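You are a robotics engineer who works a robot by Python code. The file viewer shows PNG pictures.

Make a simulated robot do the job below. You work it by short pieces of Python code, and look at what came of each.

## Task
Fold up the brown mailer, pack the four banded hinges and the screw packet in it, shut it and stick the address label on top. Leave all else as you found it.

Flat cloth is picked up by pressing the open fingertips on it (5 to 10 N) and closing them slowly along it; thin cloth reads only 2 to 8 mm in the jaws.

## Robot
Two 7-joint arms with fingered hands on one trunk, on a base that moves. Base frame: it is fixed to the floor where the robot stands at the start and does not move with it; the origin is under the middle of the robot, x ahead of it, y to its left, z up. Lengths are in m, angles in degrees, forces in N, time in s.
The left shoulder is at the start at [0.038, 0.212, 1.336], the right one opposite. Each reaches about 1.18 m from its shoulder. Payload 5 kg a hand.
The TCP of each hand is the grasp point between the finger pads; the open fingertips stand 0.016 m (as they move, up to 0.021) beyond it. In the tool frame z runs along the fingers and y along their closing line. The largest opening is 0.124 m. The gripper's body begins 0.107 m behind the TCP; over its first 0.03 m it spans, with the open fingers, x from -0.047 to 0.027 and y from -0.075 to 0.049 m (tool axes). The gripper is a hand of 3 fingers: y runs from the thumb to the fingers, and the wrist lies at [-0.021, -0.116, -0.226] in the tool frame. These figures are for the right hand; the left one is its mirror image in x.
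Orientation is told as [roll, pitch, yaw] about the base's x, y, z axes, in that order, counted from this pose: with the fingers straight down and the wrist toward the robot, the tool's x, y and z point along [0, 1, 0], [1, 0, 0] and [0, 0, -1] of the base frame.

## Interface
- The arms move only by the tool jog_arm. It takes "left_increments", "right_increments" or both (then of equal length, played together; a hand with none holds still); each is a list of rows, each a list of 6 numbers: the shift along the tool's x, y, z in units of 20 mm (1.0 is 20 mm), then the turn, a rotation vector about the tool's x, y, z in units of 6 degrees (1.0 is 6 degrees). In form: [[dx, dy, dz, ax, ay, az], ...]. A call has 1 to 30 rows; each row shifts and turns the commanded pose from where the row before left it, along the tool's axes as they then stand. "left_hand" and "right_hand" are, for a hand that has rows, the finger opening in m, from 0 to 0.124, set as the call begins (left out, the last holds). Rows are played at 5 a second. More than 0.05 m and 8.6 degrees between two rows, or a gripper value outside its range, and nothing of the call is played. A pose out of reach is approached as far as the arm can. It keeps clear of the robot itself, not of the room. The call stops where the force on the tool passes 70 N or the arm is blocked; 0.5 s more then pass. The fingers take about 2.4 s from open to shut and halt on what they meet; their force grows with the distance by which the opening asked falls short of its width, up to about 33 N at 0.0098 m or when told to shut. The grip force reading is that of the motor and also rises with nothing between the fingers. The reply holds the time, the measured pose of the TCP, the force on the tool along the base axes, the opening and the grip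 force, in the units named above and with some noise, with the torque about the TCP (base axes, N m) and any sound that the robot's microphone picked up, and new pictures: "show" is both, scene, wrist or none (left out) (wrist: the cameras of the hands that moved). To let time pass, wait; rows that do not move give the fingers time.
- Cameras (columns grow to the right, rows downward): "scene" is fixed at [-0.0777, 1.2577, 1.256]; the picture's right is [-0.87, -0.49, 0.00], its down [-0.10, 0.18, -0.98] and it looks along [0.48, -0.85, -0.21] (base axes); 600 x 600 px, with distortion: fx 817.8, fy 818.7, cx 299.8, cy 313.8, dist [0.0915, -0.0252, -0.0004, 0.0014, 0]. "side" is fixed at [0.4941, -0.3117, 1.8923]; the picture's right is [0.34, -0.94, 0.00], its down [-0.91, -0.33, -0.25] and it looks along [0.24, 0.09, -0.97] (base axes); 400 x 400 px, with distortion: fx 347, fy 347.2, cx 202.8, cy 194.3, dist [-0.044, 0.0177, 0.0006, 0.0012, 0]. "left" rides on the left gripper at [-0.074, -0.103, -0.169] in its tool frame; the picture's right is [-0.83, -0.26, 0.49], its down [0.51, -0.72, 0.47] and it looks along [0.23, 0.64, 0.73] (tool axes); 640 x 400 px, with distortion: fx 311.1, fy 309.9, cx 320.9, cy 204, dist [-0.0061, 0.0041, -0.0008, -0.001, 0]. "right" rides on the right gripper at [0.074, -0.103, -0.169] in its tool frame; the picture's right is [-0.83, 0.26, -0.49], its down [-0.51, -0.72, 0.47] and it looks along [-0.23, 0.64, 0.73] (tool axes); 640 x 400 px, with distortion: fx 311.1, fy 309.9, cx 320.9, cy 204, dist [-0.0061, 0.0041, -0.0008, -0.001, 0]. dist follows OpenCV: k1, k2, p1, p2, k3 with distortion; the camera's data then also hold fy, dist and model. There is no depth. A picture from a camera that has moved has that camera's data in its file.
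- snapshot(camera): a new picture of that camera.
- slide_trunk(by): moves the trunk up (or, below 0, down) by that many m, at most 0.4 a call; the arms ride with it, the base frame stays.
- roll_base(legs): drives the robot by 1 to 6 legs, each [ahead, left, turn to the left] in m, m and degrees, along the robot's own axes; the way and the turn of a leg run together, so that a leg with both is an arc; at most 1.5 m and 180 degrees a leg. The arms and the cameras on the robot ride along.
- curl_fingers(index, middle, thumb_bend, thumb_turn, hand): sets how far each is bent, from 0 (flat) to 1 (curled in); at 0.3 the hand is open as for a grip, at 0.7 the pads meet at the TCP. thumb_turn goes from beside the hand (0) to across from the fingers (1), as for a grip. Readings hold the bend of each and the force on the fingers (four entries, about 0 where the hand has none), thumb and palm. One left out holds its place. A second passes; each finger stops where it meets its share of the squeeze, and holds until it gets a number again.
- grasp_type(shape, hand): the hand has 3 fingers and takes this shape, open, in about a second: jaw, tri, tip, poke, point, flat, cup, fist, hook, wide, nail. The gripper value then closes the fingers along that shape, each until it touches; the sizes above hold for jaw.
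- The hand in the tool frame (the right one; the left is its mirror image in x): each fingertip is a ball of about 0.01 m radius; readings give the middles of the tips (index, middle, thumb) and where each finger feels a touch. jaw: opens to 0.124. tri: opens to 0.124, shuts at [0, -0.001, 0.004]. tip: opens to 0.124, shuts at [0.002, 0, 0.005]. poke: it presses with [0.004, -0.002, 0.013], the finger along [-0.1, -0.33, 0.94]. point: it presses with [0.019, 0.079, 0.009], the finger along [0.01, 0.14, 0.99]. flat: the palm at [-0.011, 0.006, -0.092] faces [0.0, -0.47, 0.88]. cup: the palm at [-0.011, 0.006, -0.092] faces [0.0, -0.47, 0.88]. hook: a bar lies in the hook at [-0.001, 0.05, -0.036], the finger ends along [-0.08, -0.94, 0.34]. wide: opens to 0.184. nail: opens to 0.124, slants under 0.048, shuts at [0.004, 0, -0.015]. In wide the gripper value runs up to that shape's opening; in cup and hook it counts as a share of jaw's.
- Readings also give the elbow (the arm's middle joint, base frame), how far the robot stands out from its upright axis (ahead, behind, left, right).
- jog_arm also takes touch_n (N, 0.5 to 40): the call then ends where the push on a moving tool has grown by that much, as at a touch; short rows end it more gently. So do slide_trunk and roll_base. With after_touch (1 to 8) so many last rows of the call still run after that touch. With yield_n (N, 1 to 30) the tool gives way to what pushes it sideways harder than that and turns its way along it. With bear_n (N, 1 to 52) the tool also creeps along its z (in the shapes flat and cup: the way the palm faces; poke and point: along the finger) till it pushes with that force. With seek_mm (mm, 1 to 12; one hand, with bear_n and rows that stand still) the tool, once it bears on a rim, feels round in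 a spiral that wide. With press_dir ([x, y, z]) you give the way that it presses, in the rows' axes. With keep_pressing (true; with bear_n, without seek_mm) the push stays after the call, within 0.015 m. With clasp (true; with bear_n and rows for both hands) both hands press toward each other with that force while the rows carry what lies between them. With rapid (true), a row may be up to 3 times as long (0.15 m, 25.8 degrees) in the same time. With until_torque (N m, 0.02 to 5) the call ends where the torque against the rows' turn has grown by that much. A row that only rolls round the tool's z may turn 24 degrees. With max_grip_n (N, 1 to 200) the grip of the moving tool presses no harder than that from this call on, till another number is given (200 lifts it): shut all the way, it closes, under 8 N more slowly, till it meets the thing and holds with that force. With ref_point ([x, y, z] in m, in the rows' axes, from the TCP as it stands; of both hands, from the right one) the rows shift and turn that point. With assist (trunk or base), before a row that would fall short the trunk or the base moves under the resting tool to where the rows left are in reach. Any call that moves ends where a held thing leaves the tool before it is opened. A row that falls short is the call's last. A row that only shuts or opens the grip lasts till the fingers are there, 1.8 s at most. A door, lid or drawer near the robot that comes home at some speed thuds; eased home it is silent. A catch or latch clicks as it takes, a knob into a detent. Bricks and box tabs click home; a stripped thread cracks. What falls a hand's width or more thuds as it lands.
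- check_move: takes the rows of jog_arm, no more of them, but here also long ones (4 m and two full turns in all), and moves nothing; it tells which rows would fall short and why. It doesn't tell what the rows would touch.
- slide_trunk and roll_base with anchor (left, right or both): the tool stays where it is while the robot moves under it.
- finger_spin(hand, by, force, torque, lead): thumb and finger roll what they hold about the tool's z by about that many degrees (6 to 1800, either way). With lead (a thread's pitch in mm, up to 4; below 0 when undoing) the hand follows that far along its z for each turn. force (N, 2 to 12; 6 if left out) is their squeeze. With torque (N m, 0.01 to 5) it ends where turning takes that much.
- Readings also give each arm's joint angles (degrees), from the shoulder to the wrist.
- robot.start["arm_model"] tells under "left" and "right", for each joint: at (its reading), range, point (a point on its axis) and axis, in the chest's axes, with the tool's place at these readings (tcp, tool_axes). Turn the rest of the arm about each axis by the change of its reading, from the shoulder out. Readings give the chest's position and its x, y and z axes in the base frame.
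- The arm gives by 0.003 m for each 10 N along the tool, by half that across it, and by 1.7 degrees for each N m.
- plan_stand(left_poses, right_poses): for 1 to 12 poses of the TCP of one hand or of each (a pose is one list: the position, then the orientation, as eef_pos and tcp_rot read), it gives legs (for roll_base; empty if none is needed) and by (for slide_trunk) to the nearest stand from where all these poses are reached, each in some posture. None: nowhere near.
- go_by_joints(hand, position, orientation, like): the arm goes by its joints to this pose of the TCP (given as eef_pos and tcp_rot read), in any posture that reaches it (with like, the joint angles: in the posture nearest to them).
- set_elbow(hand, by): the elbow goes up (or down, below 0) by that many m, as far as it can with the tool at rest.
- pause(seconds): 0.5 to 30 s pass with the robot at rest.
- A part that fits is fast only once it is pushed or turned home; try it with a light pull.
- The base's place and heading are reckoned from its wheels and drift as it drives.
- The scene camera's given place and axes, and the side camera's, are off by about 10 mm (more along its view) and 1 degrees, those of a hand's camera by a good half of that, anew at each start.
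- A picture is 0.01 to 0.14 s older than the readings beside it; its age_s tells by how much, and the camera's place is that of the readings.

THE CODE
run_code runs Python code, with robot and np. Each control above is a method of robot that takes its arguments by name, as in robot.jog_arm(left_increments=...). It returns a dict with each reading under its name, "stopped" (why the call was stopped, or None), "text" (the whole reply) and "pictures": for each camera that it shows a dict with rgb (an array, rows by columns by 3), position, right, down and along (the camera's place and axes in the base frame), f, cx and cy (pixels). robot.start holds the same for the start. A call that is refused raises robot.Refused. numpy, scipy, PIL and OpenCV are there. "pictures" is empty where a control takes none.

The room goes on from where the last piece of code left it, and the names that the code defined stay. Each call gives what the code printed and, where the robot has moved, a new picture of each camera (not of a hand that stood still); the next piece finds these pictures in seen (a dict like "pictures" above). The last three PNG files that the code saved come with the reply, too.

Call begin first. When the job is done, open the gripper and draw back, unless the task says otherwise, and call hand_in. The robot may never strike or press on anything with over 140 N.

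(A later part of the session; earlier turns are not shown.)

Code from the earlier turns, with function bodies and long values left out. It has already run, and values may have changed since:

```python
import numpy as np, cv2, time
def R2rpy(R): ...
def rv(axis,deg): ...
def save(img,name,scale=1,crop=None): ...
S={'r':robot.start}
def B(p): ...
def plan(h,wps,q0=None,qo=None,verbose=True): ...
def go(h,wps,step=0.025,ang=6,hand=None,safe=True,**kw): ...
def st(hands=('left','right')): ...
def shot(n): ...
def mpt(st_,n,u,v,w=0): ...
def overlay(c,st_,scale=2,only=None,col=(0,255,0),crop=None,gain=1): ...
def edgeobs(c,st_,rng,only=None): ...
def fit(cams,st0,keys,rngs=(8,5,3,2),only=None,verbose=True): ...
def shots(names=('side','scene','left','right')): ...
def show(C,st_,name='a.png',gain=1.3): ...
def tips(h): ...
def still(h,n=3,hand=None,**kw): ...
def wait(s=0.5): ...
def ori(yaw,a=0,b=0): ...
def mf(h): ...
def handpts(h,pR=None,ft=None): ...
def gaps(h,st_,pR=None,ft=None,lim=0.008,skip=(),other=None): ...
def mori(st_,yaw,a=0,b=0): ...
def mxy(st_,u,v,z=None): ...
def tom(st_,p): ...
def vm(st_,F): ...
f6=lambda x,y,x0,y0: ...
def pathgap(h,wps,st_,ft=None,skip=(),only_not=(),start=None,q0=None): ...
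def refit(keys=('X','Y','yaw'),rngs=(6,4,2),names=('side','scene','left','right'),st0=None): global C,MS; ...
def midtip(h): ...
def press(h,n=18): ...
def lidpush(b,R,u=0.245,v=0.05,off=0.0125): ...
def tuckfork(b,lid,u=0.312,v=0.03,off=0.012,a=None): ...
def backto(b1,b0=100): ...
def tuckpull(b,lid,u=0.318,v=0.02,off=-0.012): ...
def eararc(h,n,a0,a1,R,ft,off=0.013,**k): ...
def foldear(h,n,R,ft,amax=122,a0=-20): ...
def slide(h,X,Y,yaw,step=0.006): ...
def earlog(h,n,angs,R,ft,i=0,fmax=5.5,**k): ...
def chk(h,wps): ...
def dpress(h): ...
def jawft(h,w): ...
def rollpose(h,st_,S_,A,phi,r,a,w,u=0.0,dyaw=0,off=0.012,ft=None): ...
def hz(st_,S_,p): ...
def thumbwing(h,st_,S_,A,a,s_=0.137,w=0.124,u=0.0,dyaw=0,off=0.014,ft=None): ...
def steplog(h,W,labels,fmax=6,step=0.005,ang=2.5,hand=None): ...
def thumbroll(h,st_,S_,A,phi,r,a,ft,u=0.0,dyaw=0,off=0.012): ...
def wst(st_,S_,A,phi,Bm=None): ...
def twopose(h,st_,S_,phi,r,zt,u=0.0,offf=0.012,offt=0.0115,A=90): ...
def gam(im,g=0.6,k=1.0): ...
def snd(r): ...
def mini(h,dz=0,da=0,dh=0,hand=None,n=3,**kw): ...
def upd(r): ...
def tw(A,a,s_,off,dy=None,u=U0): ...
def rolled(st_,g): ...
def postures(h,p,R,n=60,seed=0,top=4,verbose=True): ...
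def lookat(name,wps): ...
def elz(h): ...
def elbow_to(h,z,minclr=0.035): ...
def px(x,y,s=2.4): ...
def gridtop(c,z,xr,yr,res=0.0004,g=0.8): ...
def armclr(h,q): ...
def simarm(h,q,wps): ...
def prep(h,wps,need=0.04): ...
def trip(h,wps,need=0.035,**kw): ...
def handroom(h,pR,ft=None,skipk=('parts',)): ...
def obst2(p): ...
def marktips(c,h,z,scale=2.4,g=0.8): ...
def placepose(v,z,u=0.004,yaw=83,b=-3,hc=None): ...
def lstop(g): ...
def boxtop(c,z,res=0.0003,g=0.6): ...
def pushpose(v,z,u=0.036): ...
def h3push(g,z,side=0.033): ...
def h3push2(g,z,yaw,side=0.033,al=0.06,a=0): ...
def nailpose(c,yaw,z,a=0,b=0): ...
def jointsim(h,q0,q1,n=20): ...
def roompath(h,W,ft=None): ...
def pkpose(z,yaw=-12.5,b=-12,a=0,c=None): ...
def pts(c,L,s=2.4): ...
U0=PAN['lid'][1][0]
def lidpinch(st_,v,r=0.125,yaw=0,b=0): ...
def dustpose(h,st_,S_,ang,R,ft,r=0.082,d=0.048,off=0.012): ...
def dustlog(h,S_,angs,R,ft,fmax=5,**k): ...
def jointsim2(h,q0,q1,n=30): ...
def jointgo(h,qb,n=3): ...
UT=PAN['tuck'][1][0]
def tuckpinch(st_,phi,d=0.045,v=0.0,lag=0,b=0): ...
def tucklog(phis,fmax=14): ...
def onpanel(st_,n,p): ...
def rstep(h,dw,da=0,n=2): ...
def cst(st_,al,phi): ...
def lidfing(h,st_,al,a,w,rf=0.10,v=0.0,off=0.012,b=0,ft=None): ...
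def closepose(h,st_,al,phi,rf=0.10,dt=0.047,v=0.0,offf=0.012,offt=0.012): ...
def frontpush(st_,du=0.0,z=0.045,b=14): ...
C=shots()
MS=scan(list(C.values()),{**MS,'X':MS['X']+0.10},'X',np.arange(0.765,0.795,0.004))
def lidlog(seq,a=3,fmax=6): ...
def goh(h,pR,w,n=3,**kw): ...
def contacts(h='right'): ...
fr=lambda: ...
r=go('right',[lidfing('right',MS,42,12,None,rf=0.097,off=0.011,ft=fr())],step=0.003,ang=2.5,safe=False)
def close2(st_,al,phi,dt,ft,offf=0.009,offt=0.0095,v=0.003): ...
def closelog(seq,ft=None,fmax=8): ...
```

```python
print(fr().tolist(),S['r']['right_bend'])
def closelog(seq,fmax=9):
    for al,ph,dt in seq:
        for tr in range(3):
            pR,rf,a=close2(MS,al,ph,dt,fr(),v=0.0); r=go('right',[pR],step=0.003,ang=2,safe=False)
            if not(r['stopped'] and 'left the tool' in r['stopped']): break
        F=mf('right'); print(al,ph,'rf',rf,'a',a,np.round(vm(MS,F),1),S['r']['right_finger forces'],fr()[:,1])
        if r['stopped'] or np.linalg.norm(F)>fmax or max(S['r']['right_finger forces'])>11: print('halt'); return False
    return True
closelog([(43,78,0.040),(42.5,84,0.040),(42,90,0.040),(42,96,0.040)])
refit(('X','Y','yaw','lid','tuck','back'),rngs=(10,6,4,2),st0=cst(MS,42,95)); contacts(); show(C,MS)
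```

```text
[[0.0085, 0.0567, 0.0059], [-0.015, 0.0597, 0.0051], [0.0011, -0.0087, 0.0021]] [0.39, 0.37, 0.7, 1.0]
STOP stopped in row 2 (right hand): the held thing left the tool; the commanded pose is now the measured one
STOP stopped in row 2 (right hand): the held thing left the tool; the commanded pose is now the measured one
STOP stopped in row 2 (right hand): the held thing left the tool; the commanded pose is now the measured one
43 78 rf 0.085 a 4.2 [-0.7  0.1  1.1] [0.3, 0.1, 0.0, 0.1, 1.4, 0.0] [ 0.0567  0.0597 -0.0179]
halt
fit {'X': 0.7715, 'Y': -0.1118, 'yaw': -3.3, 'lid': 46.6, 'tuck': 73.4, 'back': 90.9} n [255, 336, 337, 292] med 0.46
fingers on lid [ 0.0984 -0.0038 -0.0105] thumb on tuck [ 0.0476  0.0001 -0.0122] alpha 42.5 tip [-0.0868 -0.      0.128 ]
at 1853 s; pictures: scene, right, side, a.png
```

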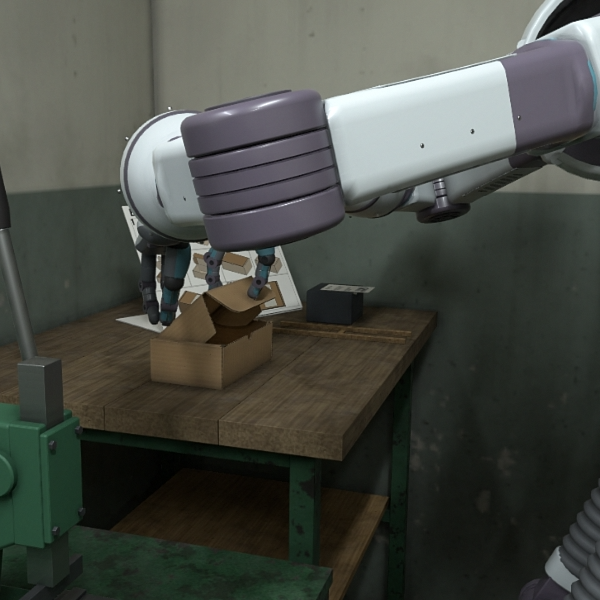

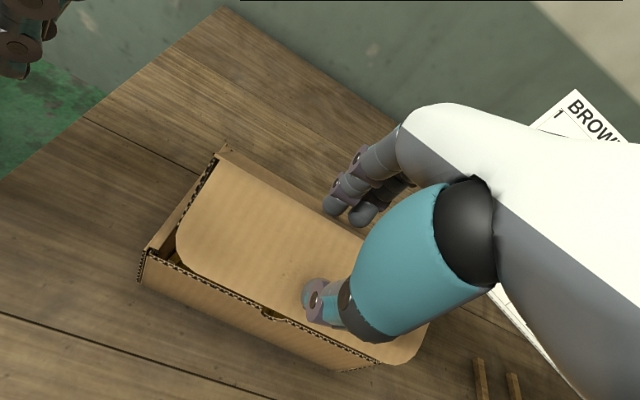

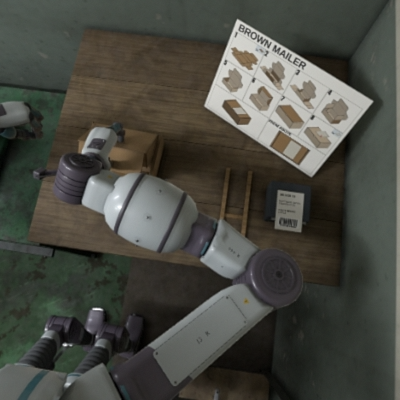

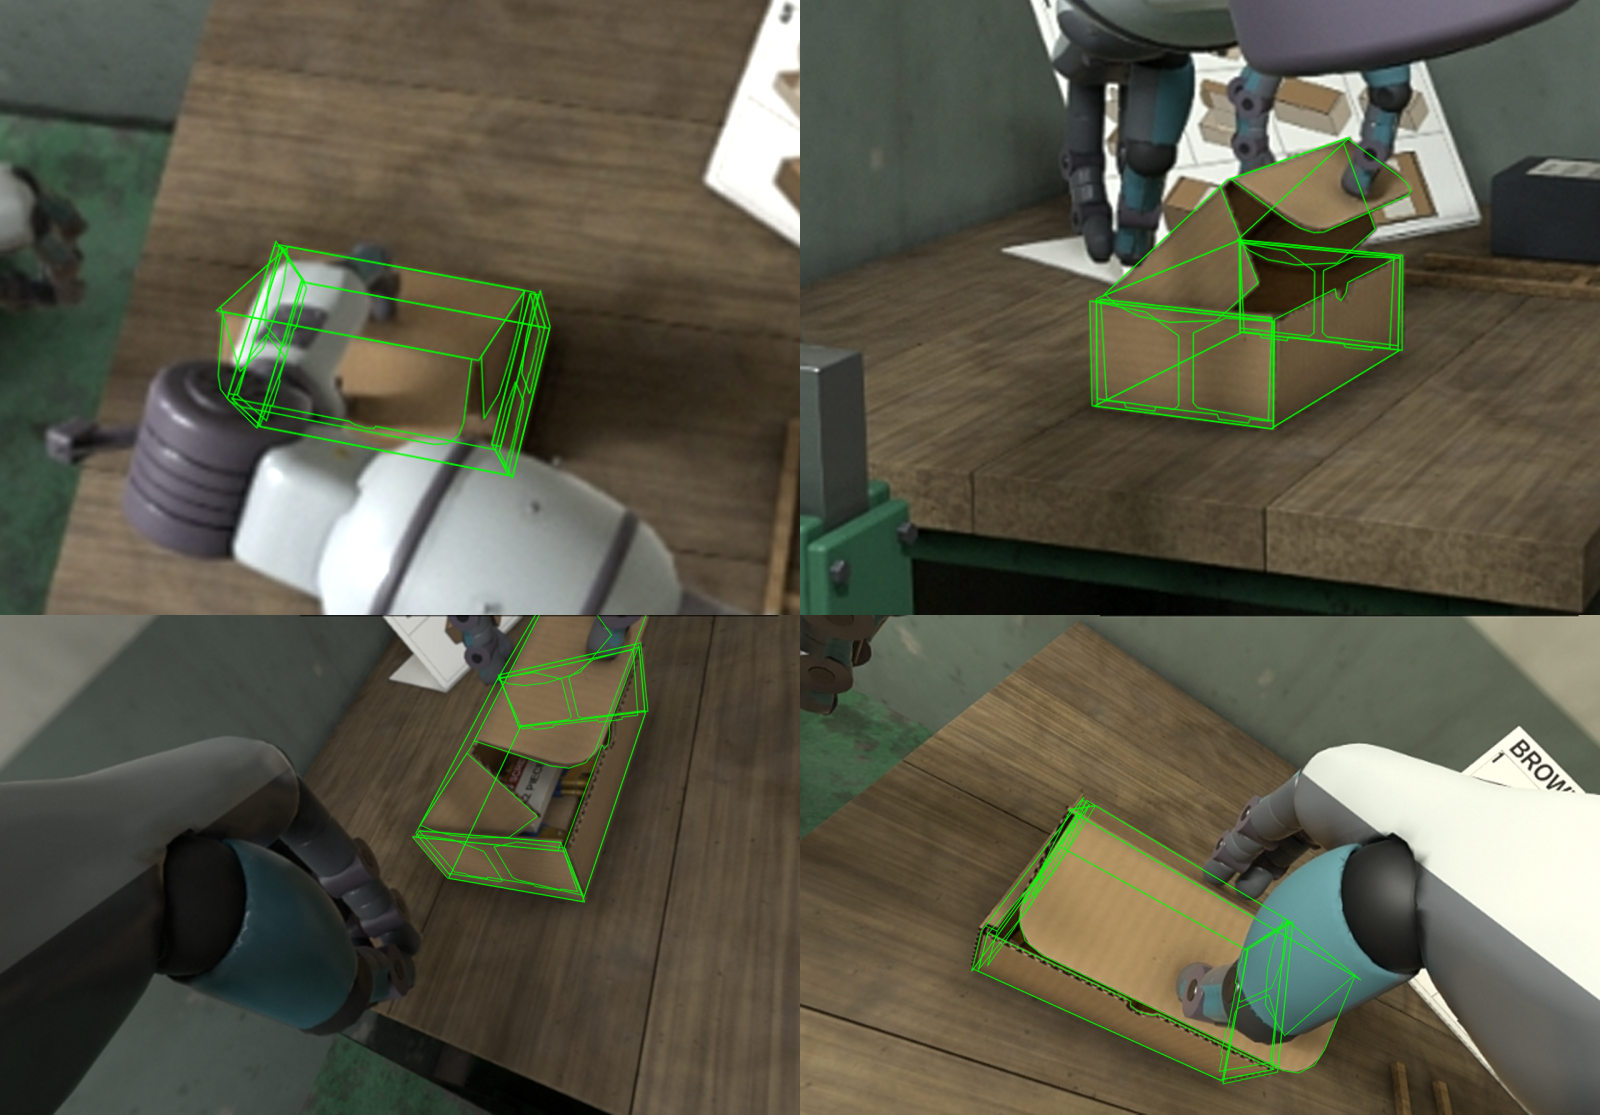

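```python
still('left',7,hand=0.06); wait(0.6); fl=np.array(S['r']['left_fingertips']); print(fl)
def backstop(st_,du=0.0,z=0.05,b=-14,a=-8):
    best=None
    for y in np.arange(-110,-70,0.25):
        R=mori(st_,y,a,b); q=fl@R.T@rv([0,0,1],st_['yaw']); e=abs(min(q[0,0],q[1,0])-q[2,0])
        if best is None or e<best[0]: best=(e,R,y)
    R=best[1]; return mxy(st_,0.0658+0.0115+du,0.0,z)-R@((fl[0]+fl[2])/2),R
for b,a in ((-10,-8),(-14,0),(-6,0)):
    pR=backstop(MS,b=b,a=a); print(b,a,np.round(R2rpy(pR[1]),1),np.round([tom(MS,t) for t in fl@pR[1].T+pR[0]],3).tolist(),gaps('left',MS,pR,lim=0.012,other=handpts('right')))
    W=[(np.array([0.86,0.08,1.0]),ori(-75,-3,-6)),(backstop(MS,0.03,0.11,b,a)[0],pR[1]),backstop(MS,0.012,b=b,a=a)]
    plan('left',W); print(pathgap('left',W,MS))
```

```text
[[-0.009   0.0389  0.0048]
 [ 0.0158  0.0397  0.0044]
 [-0.0007 -0.0409  0.0041]]
-10 -8 [-10.   -8.  -87.3] [[0.077, -0.04, 0.056], [0.102, -0.038, 0.052], [0.077, 0.04, 0.044]] {'back': ('thbtip', 0), 'lid': ('thb1', 3)}
plan left: err 0.0000 room 0.016 ('fore', 'lever') other 0.106 ('cam', 'palm') jmarg 38(j2) q=[83, 15, -77, 61, 110, -61, -54] elbow=[0.58 0.31 1.16]
((0.0121, 'thbtip', 'back', 2), (0.0659, 'palm', 'mid2', 2), (0.0331, 'thbtip', 'table', 2))
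-14 0 [-14.    0.  -87.3] [[0.077, -0.04, 0.051], [0.101, -0.038, 0.045], [0.077, 0.04, 0.049]] {'back': ('thbtip', 0), 'lid': ('thb2', 5)}
plan left: err 0.0000 room 0.016 ('fore', 'lever') other 0.094 ('cam', 'palm') jmarg 33(j2) q=[87, 11, -81, 55, 108, -67, -49] elbow=[0.59 0.28 1.18]
((0.0121, 'thbtip', 'back', 2), (0.075, 'palm', 'mid1', 2), (0.0341, 'midtip', 'table', 2))
-6 0 [ -6.    0.  -87.3] [[0.077, -0.04, 0.05], [0.102, -0.038, 0.048], [0.077, 0.04, 0.05]] {'back': ('thbtip', 0), 'lid': ('thb2', 1)}
plan left: err 0.0000 room 0.016 ('fore', 'lever') other 0.077 ('cam', 'palm') jmarg 37(j2) q=[87, 15, -82, 64, 102, -60, -46] elbow=[0.59 0.31 1.18]
((0.0122, 'thbtip', 'back', 2), (0.0584, 'palm', 'mid1', 2), (0.0369, 'midtip', 'table', 2))
at 1854 s; pictures: scene, right, left, side
```

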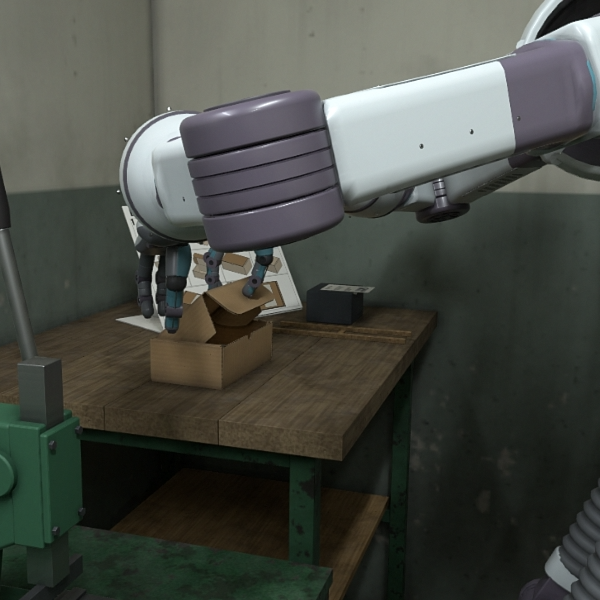

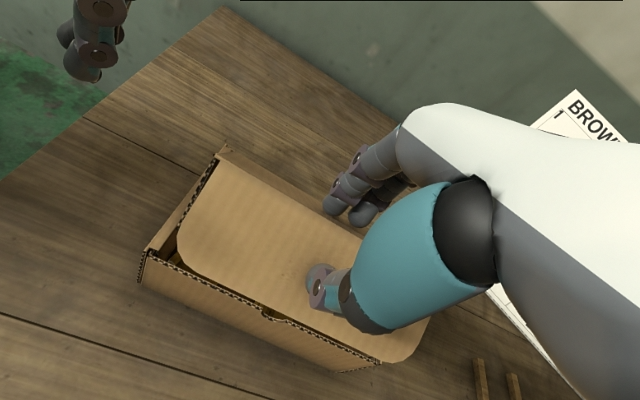

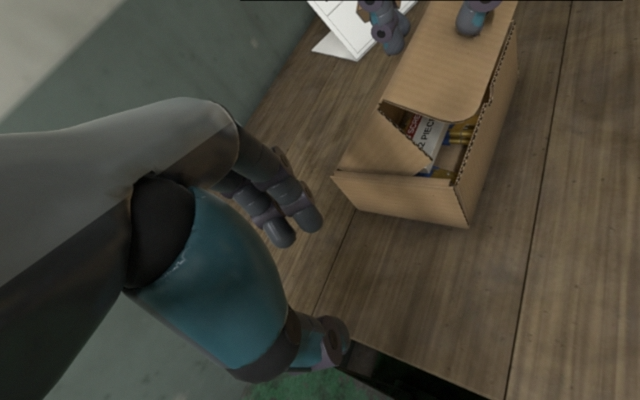

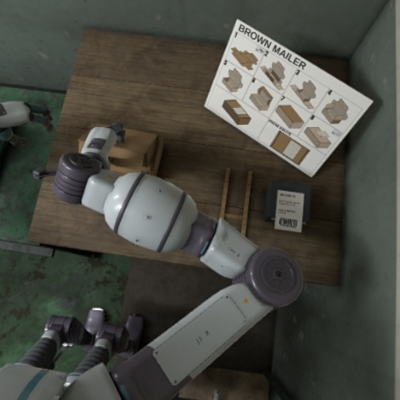

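```python
print(fr().tolist(),S['r']['right_bend'],S['r']['right_finger forces'],S['r']['right_grip_force'])
pR=backstop(MS,0.012,b=-12,a=-4)
W=[(np.array([0.81,0.04,1.0]),ori(-52,-3,-3)),(np.array([0.865,-0.05,0.99]),ori(-68,-3,-8)),(backstop(MS,0.03,0.11,-12,-4)[0],pR[1]),pR]
plan('left',W); print(pathgap('left',W,MS))
```

```text
[[0.0085, 0.0567, 0.0059], [-0.015, 0.0597, 0.0051], [0.0021, -0.0077, 0.0007]] [0.39, 0.37, 0.69, 1.0] [0.1, 0.1, 0.1, 0.0, 1.3, 0.0] 0.9
plan left: err 0.0000 room 0.072 ('fore', 'lever') other 0.100 ('cam', 'palm') jmarg 32(j4) q=[84, 13, -76, 58, 107, -66, -51] elbow=[0.59 0.29 1.16]
((0.0121, 'thbtip', 'back', 3), (0.0705, 'palm', 'mid2', 3), (0.0357, 'thbtip', 'table', 3))
at 1854 s; pictures: none, as the robot has not moved
```

```python
def rgo(h,wps,n=6,**kw):
    for w in wps:
        for tr in range(n):
            r=go(h,[w],**kw)
            if not(r['stopped'] and 'left the tool' in r['stopped']): break
        if r['stopped']: return r
    return r
r=rgo('left',W,step=0.015,ang=5); st(); assert not r['stopped']
refit(('X','Y','yaw','lid','tuck'),rngs=(6,4,2)); contacts()
r=rgo('left',[backstop(MS,-0.0005,b=-12,a=-4)],step=0.003,touch_n=1.5); print(np.round(mf('left'),1),S['r']['left_finger forces'],np.round([tom(MS,t) for t in tips('left')],4))
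refit(('X','Y','yaw','lid','tuck'),rngs=(5,3,2)); contacts(); show(C,MS)
```

```text
STOP stopped in row 1 (right hand): the held thing left the tool; the commanded pose is now the measured one
STOP stopped in row 4 (right hand): the held thing left the tool; the commanded pose is now the measured one
STOP stopped in row 2 (right hand): the held thing left the tool; the commanded pose is now the measured one
STOP stopped in row 4 (right hand): the held thing left the tool; the commanded pose is now the measured one
STOP stopped in row 2 (right hand): the held thing left the tool; the commanded pose is now the measured one
t=1867.4 stop=None
  L p=[ 0.8672 -0.1165  0.9059] rpy=[-12.1  -4.1 -87.4] F=[ 0.3 -0.1  0. ] w=0.0582 g=0.1 ff=[0.1, 0.0, 0.0, 0.0, 0.0, 0.0] el=[0.58 0.29 1.16] q=[83, 13, -74, 57, 105, -67, -51]
  R p=[ 0.7129 -0.1098  1.0063] rpy=[ 0.6 -2.4 -3.2] F=[-0.5 -0.6  1.4] w=0.0502 g=0.9 ff=[0.5, 0.1, 0.0, 0.0, 2.1, 0.0] el=[ 0.44 -0.54  1.16] q=[74, 48, -69, 129, 32, -90, 75]
  extra: {'right_touch': [[0.0084, 0.0507, 0.0126], None, [-0.0004, -0.0074, 0.0136]]}
fit {'X': 0.7721, 'Y': -0.1121, 'yaw': -3.4, 'lid': 46.0, 'tuck': 75.9} n [228, 336, 81, 291] med 0.48
fingers on lid [ 0.0996 -0.0042 -0.0102] thumb on tuck [ 0.0375  0.0018 -0.0119] alpha 43.2 tip [-0.0846 -0.      0.1272]
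STOP stopped in row 1 (right hand): the held thing left the tool; the commanded pose is now the measured one
[0.1 0.6 0.1] [0.0, 0.0, 0.0, 0.1, 0.2, 0.0] [[ 0.0763 -0.0415  0.0539]
 [ 0.1007 -0.039   0.0494]
 [ 0.0763  0.0396  0.0474]]
fit {'X': 0.7712, 'Y': -0.1117, 'yaw': -3.5, 'lid': 45.6, 'tuck': 77.1} n [226, 334, 89, 293] med 0.46
fingers on lid [ 0.099  -0.0047 -0.0106] thumb on tuck [ 0.0358  0.0002 -0.013 ] alpha 43.6 tip [-0.0836 -0.      0.127 ]
at 1870 s; pictures: scene, right, left, side, a.png
```

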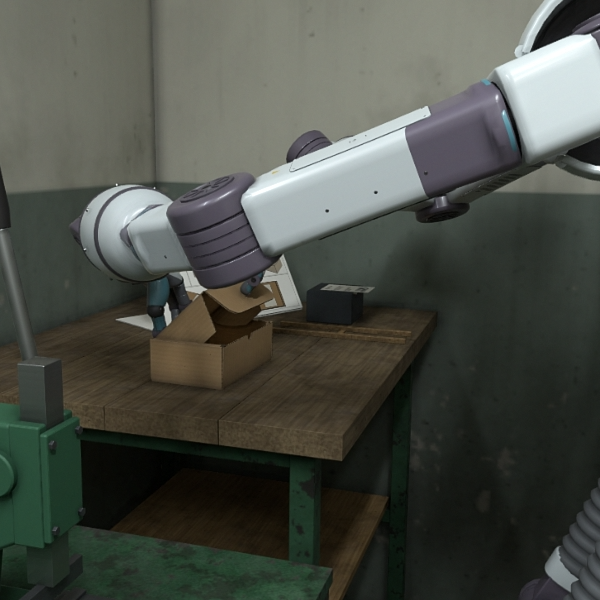

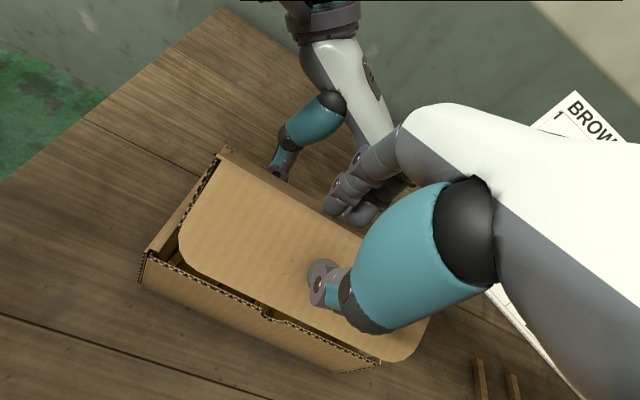

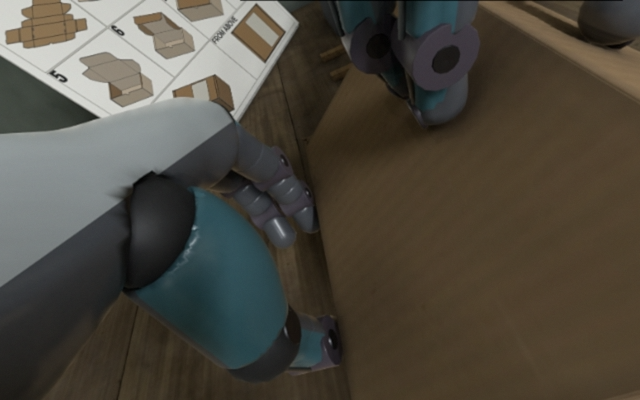

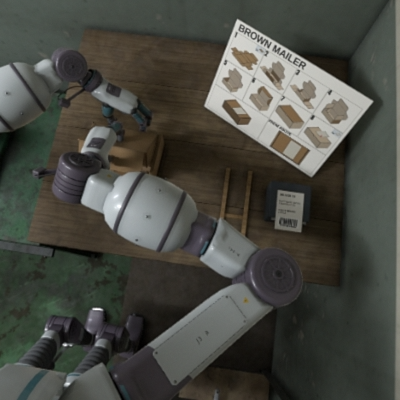

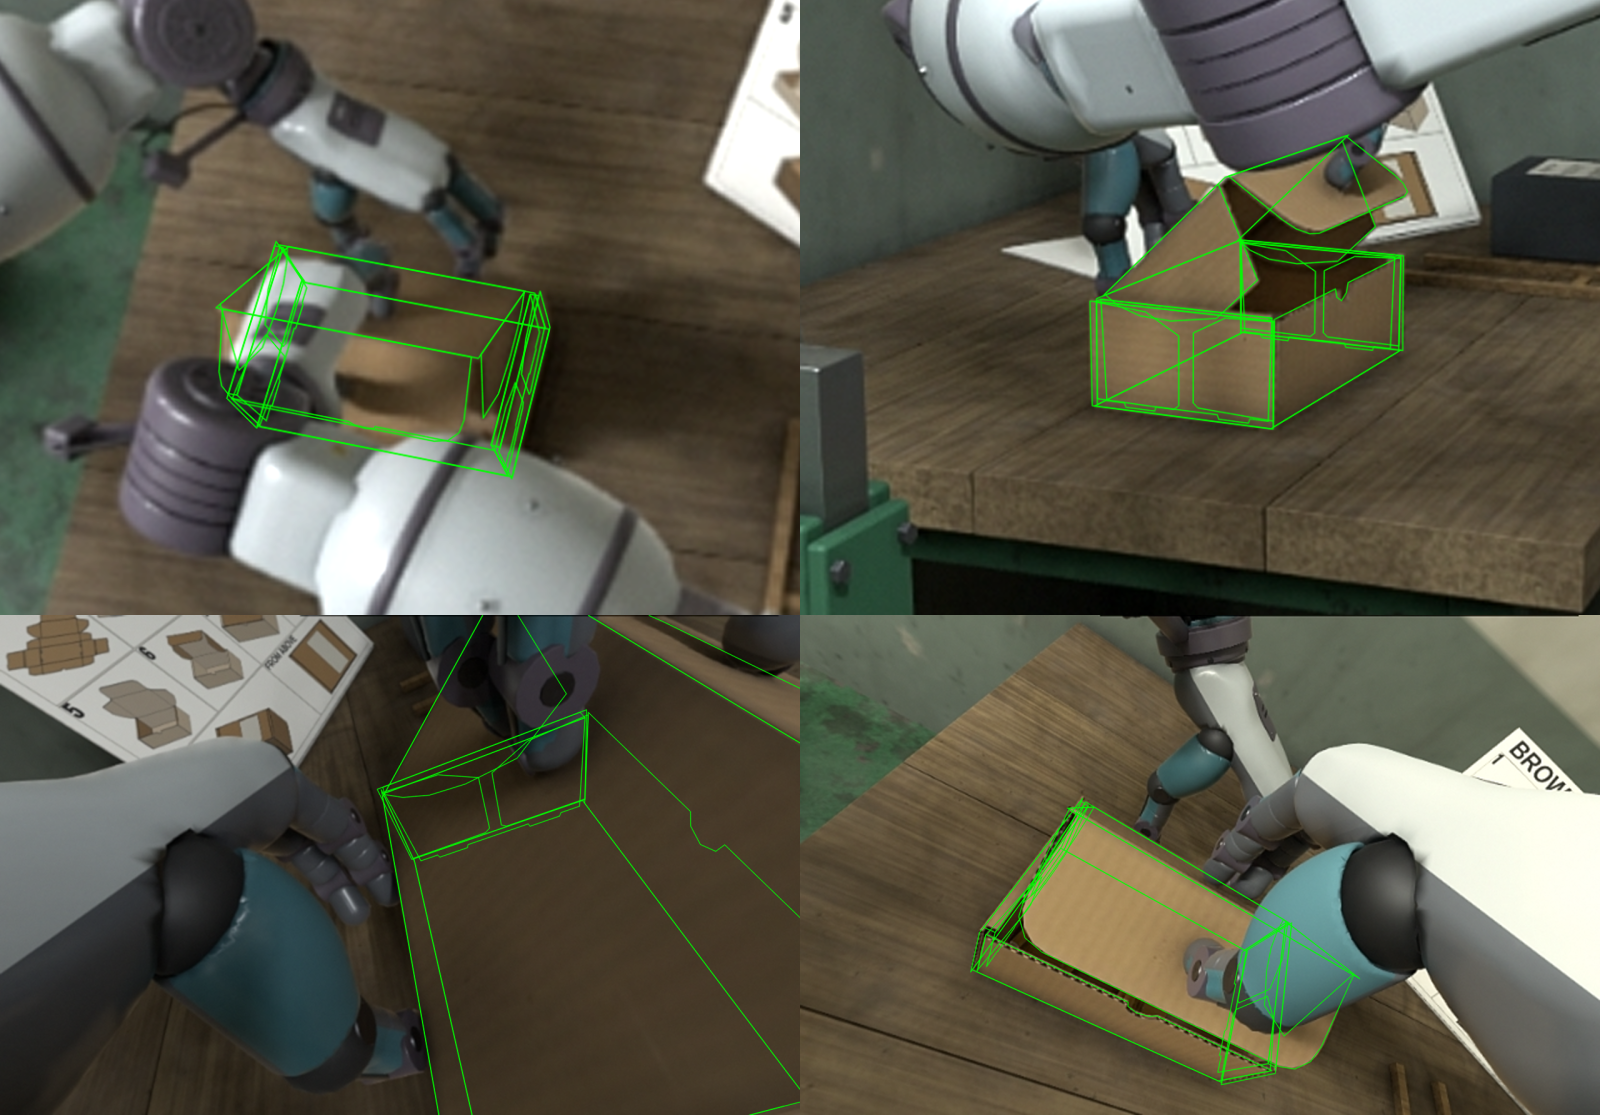

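```python
upd(robot.curl_fingers(index=0.36,middle=0.36,thumb_bend=0.62,hand='right'))
for k in range(3):
    wait(0.6); print(fr().tolist(),S['r']['right_bend'],S['r']['right_finger forces'],S['r']['right_grip_force'])
refit(('X','Y','yaw','lid','tuck'),rngs=(6,4,2)); contacts()
```

```text
[[0.0081, 0.0631, 0.005], [-0.0149, 0.0642, 0.004], [0.0035, -0.023, 0.0018]] [0.35, 0.35, 0.6, 1.0] [3.7, 1.9, 0.0, 0.0, 5.4, 0.1] 5.0
[[0.0081, 0.0631, 0.005], [-0.0149, 0.0642, 0.004], [0.0035, -0.023, 0.0018]] [0.35, 0.35, 0.6, 1.0] [3.8, 1.8, 0.0, 0.0, 5.4, 0.0] 6.1
[[0.0081, 0.0631, 0.005], [-0.0149, 0.0642, 0.004], [0.0035, -0.023, 0.0018]] [0.35, 0.35, 0.6, 1.0] [3.8, 1.8, 0.0, 0.1, 5.5, 0.1] 5.5
fit {'X': 0.7715, 'Y': -0.1114, 'yaw': -3.4, 'lid': 46.5, 'tuck': 58.8} n [220, 333, 73, 206] med 0.46
fingers on lid [ 0.0955 -0.0043 -0.0171] thumb on tuck [ 0.0522  0.0021 -0.0037] alpha 42.7 tip [-0.0933 -0.      0.1439]
at 1873 s; pictures: scene, right, side
```

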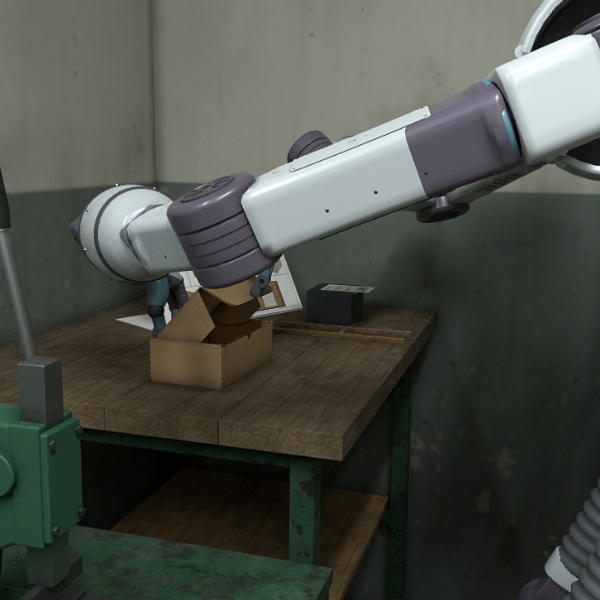

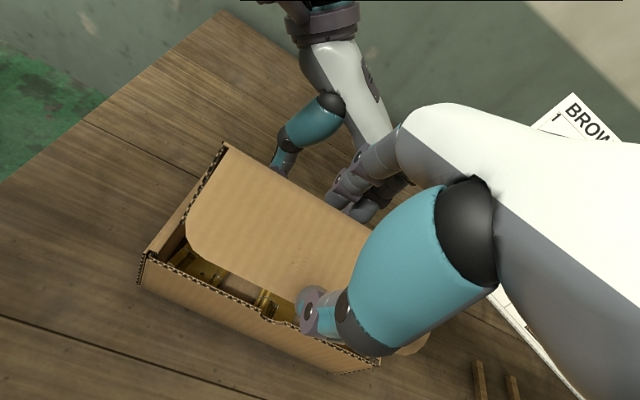

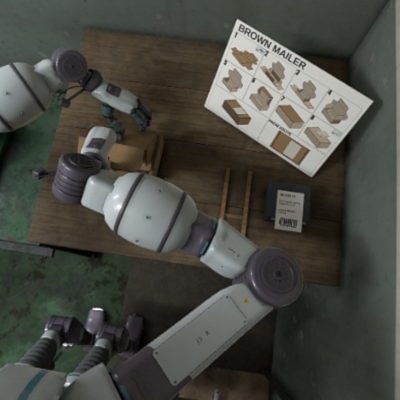

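```python
def scan2(C,als,phs,base=None):
    base=MS if base is None else base; best=[]
    for al in als:
        for ph in phs:
            s2=cst(base,al,ph); sc=0
            for c in C.values():
                i,uv,nn,w=edgeobs(c,s2,2.5,only=['lid','tuck','dustL','dustR']); sc+=w.sum()
            best.append((round(sc),al,ph))
    best.sort(reverse=True); print(best[:5]); return cst(base,best[0][1],best[0][2])
C=shots(); MS=scan2({k:C[k] for k in('scene','right','side')},np.arange(44,62,2.5),np.arange(70,112,5))
refit(('X','Y','yaw','lid','tuck'),rngs=(4,3,2)); contacts(); show(C,MS); st()
```

```text
[(249, np.float64(44.0), np.int64(70)), (239, np.float64(44.0), np.int64(95)), (236, np.float64(44.0), np.int64(100)), (232, np.float64(44.0), np.int64(110)), (232, np.float64(44.0), np.int64(75))]
fit {'X': 0.7714, 'Y': -0.1114, 'yaw': -3.3, 'lid': 44.6, 'tuck': 64.8} n [221, 343, 81, 205] med 0.54
fingers on lid [ 0.0959 -0.0044 -0.0141] thumb on tuck [ 0.0555  0.0022 -0.0056] alpha 44.5 tip [-0.089  -0.      0.1423]
t=1873.0 stop=None
  L p=[ 0.854  -0.1175  0.9062] rpy=[-12.1  -4.1 -87.4] F=[ 0.1 -0.3  0. ] w=0.0582 g=0.1 ff=[0.1, 0.0, 0.0, 0.0, 0.3, 0.0] el=[0.58 0.3  1.15] q=[82, 14, -74, 61, 104, -66, -49]
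  R p=[ 0.7138 -0.1093  1.0063] rpy=[ 0.4 -2.8 -3.1] F=[-1.1 -0.3  3. ] w=0.0713 g=5.5 ff=[3.8, 1.8, 0.0, 0.1, 5.5, 0.1] el=[ 0.44 -0.54  1.16] q=[74, 48, -69, 129, 32, -90, 75]
  extra: {'right_touch': [[0.0081, 0.057, 0.0105], [-0.0155, 0.0567, 0.0109], [-0.0032, -0.0233, 0.0136]]}
at 1873 s; pictures: a.png
```

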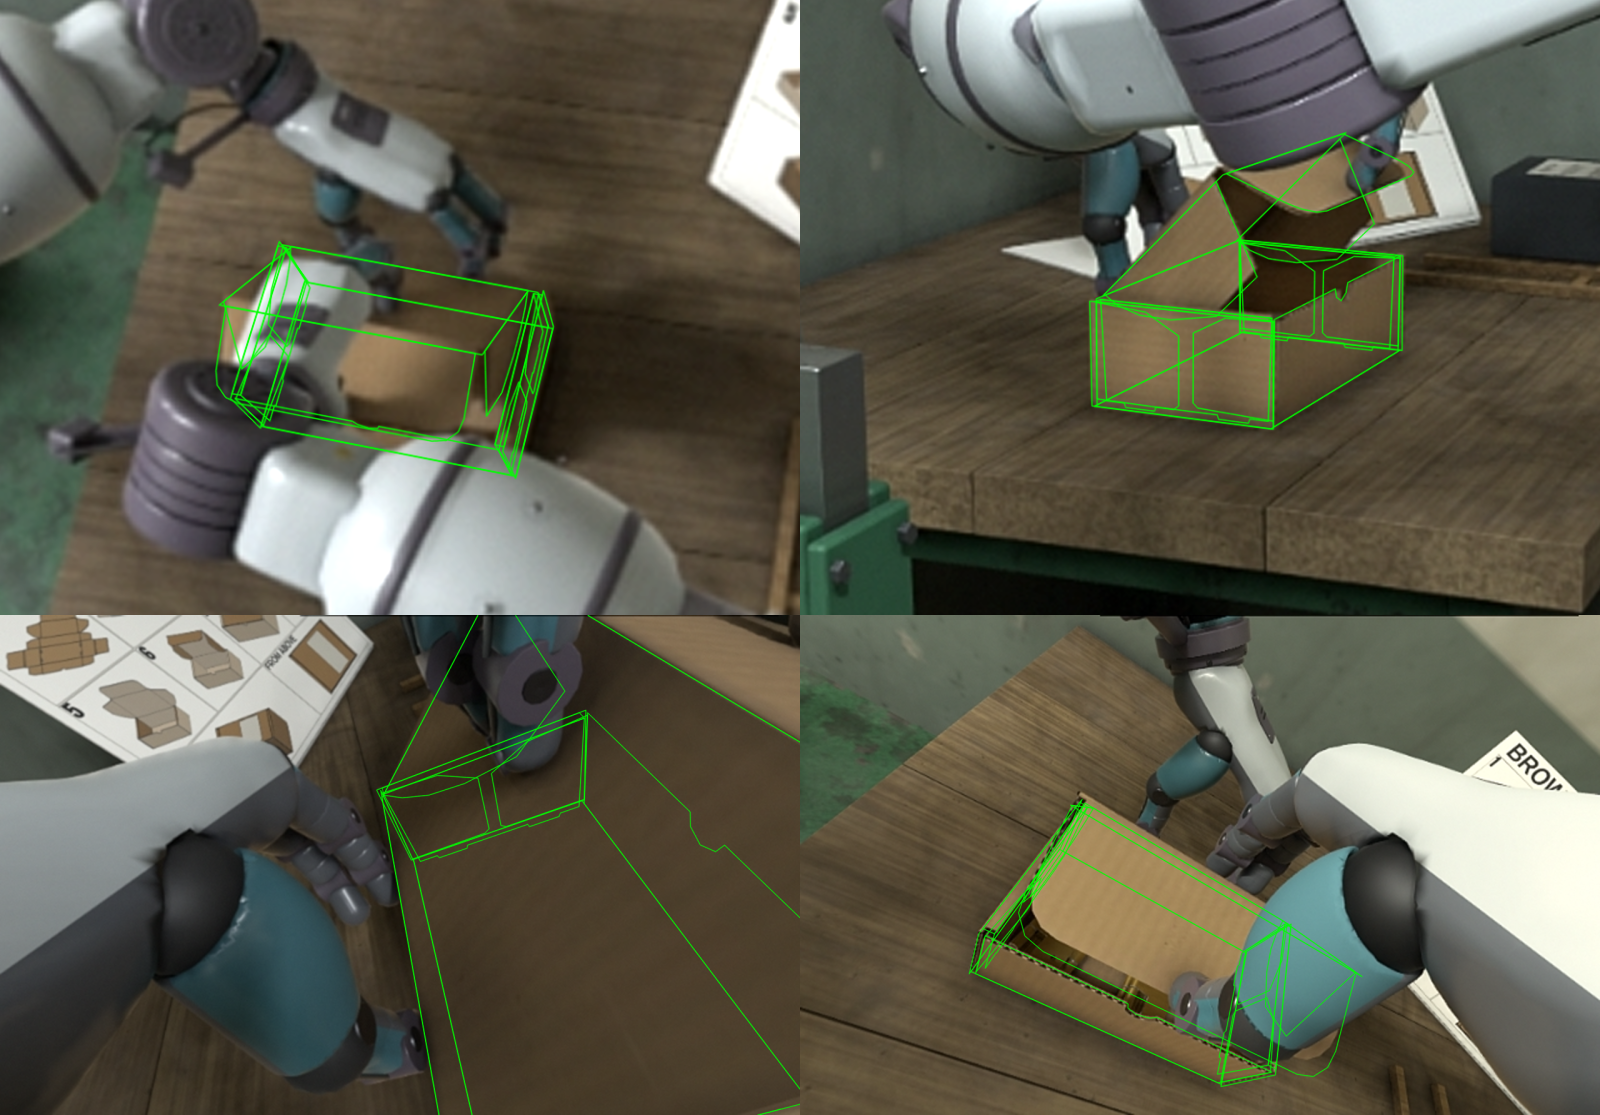

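```python
MS=fit([C['right'],C['scene']],cst(MS,48,76),['lid','tuck'],rngs=(6,4,3,2),only=['lid','tuck','dustL','dustR']); contacts()
save(overlay(C['right'],MS,4,only=['lid','tuck','front'],crop=(120,110,460,400)),'a.png'); save(overlay(C['scene'],MS,8,only=['lid','tuck','front'],crop=(140,260,300,400),gain=1.4),'b.png')
```

```text
fit {'lid': 41.0, 'tuck': 76.6} n [61, 96] med 0.57
fingers on lid [ 0.0966 -0.0044 -0.008 ] thumb on tuck [ 0.0618  0.0022 -0.0114] alpha 48.1 tip [-0.0793 -0.      0.1391]
at 1873 s; pictures: a.png, b.png
```

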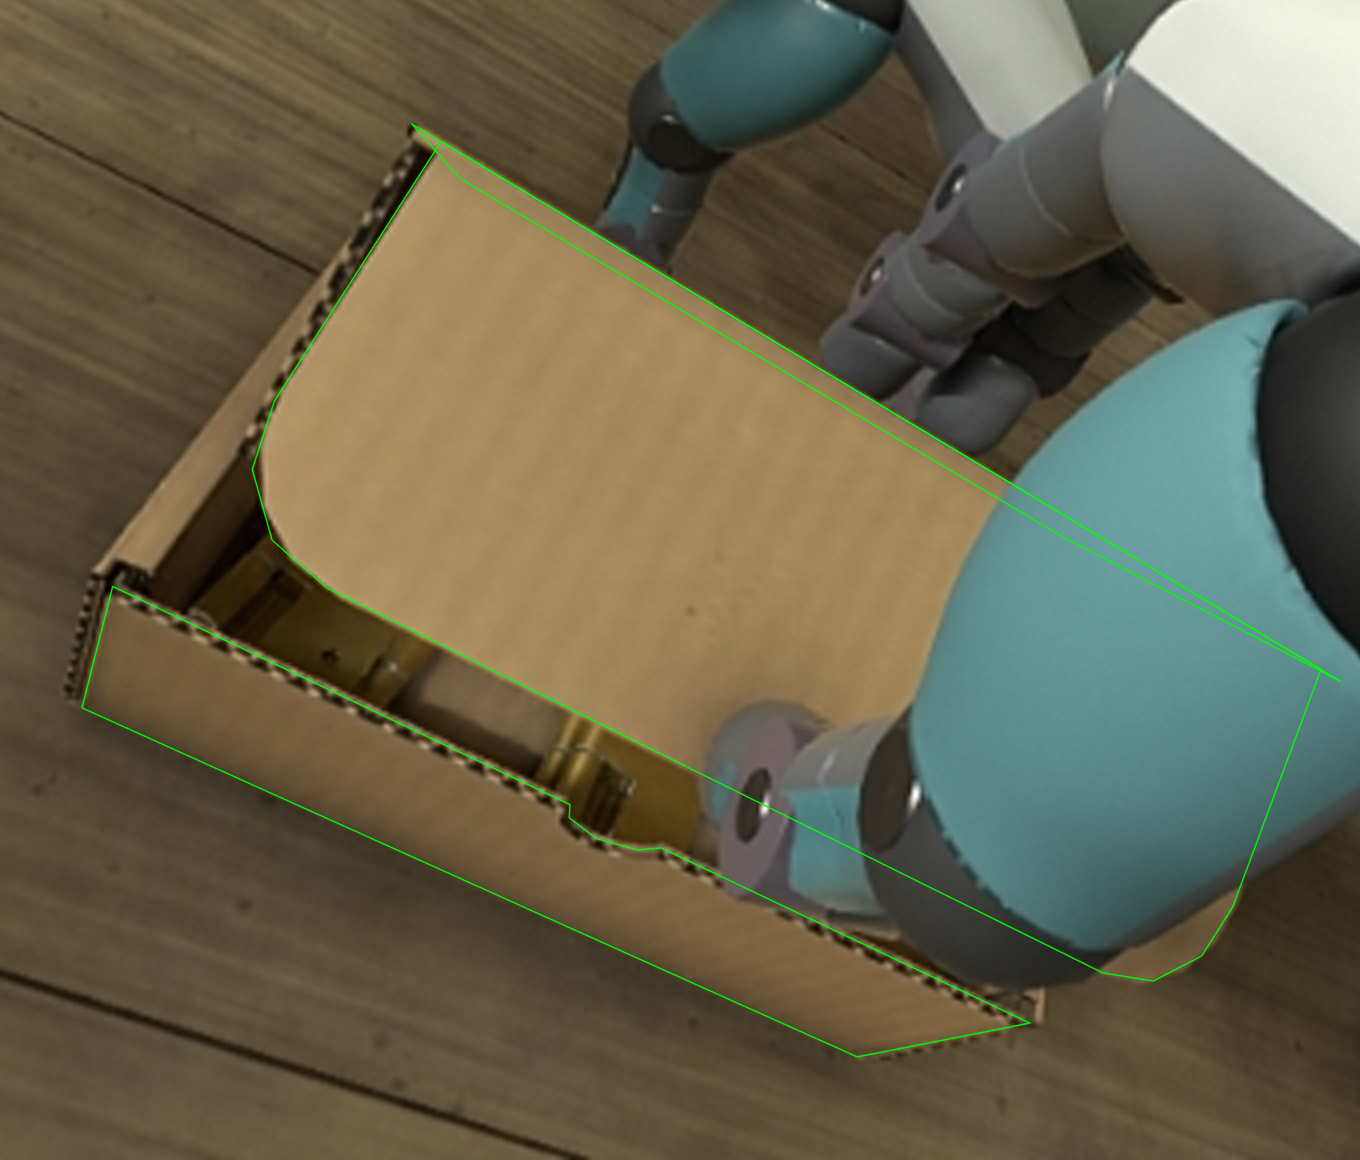

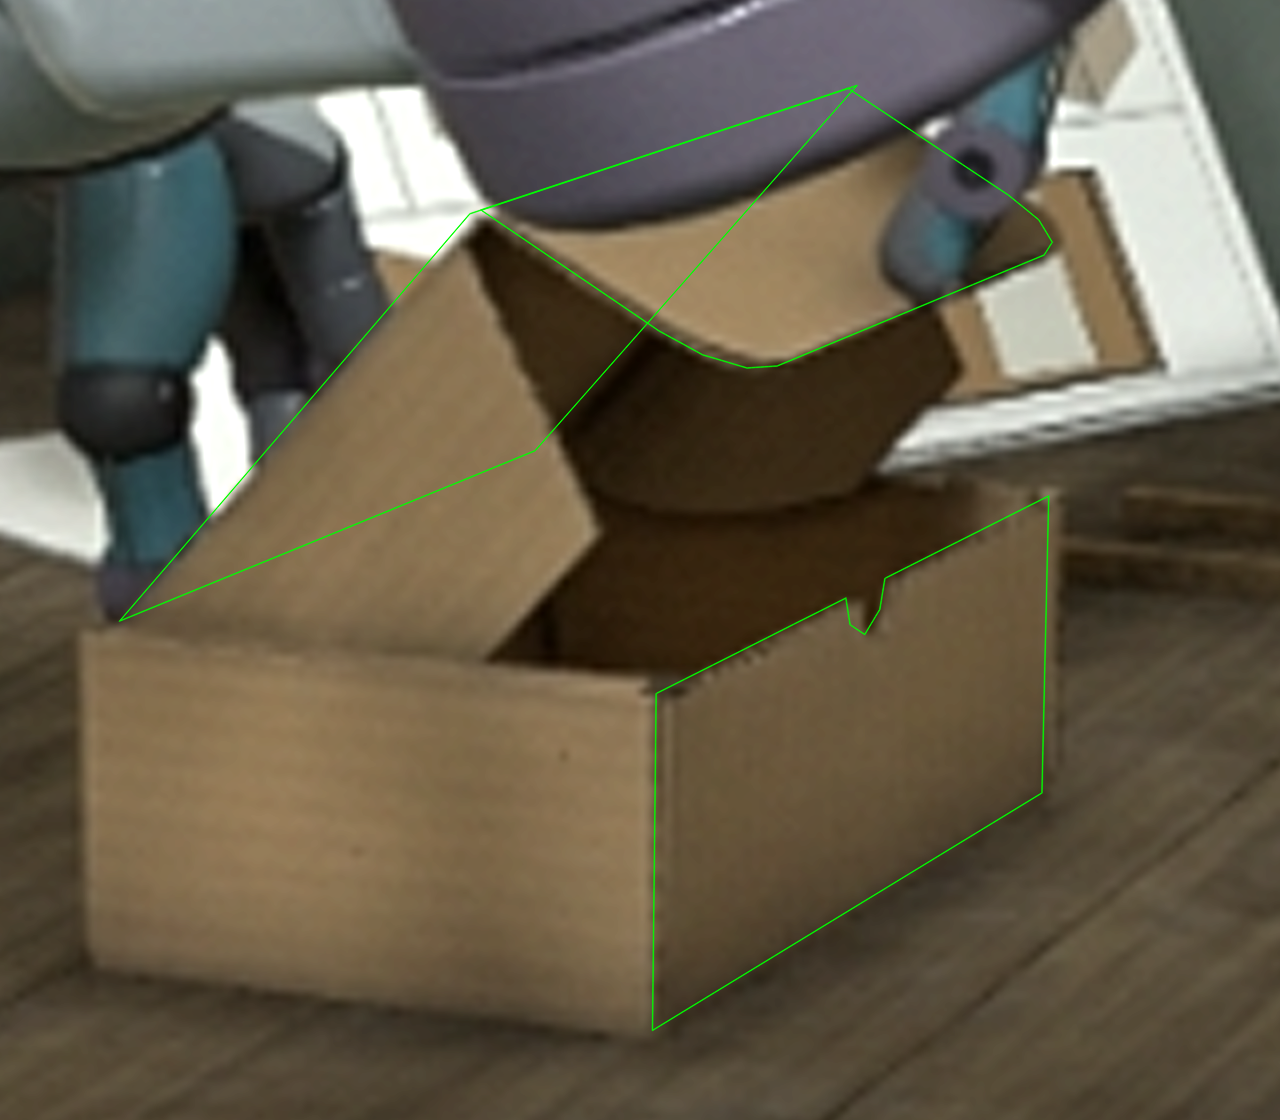

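```python
for a,al in ((2,47),(7,46),(12,45),(16,44)):
    r=rgo('right',[lidfing('right',MS,al,a,None,rf=0.097,v=-0.004,off=0.0085,ft=fr())],step=0.003,ang=2,safe=False)
    print(a,np.round(vm(MS,mf('right')),1),S['r']['right_finger forces'],fr()[:,1])
MS=fit([shot('right'),shot('scene'),shot('side')],cst(MS,44,62),['X','Y','yaw','lid','tuck'],rngs=(8,5,3,2)); contacts(); C=shots(); show(C,MS)
```

```text
2 [ 1.4 -1.4  3.3] [5.0, 2.5, 0.1, 0.0, 6.7, 0.1] [ 0.0637  0.0646 -0.0239]
7 [ 0.3 -2.2  2. ] [3.4, 1.8, 0.0, 0.0, 4.0, 0.0] [ 0.0637  0.0646 -0.0272]
12 [ 2.1 -1.6  3.8] [4.4, 5.7, 0.1, 0.0, 8.0, 0.0] [ 0.0594  0.0617 -0.0332]
16 [ 2.8 -2.3  3.9] [4.6, 4.8, 0.0, 0.1, 8.3, 0.0] [ 0.0594  0.0617 -0.0341]
fit {'X': 0.7703, 'Y': -0.111, 'yaw': -3.7, 'lid': 43.2, 'tuck': 47.1} n [186, 330, 95] med 0.51
fingers on lid [ 0.0976 -0.0043 -0.008 ] thumb on tuck [ 0.0631  0.0021 -0.0135] alpha 46.0 tip [-0.0908 -0.      0.1664]
at 1877 s; pictures: scene, right, side, a.png
```

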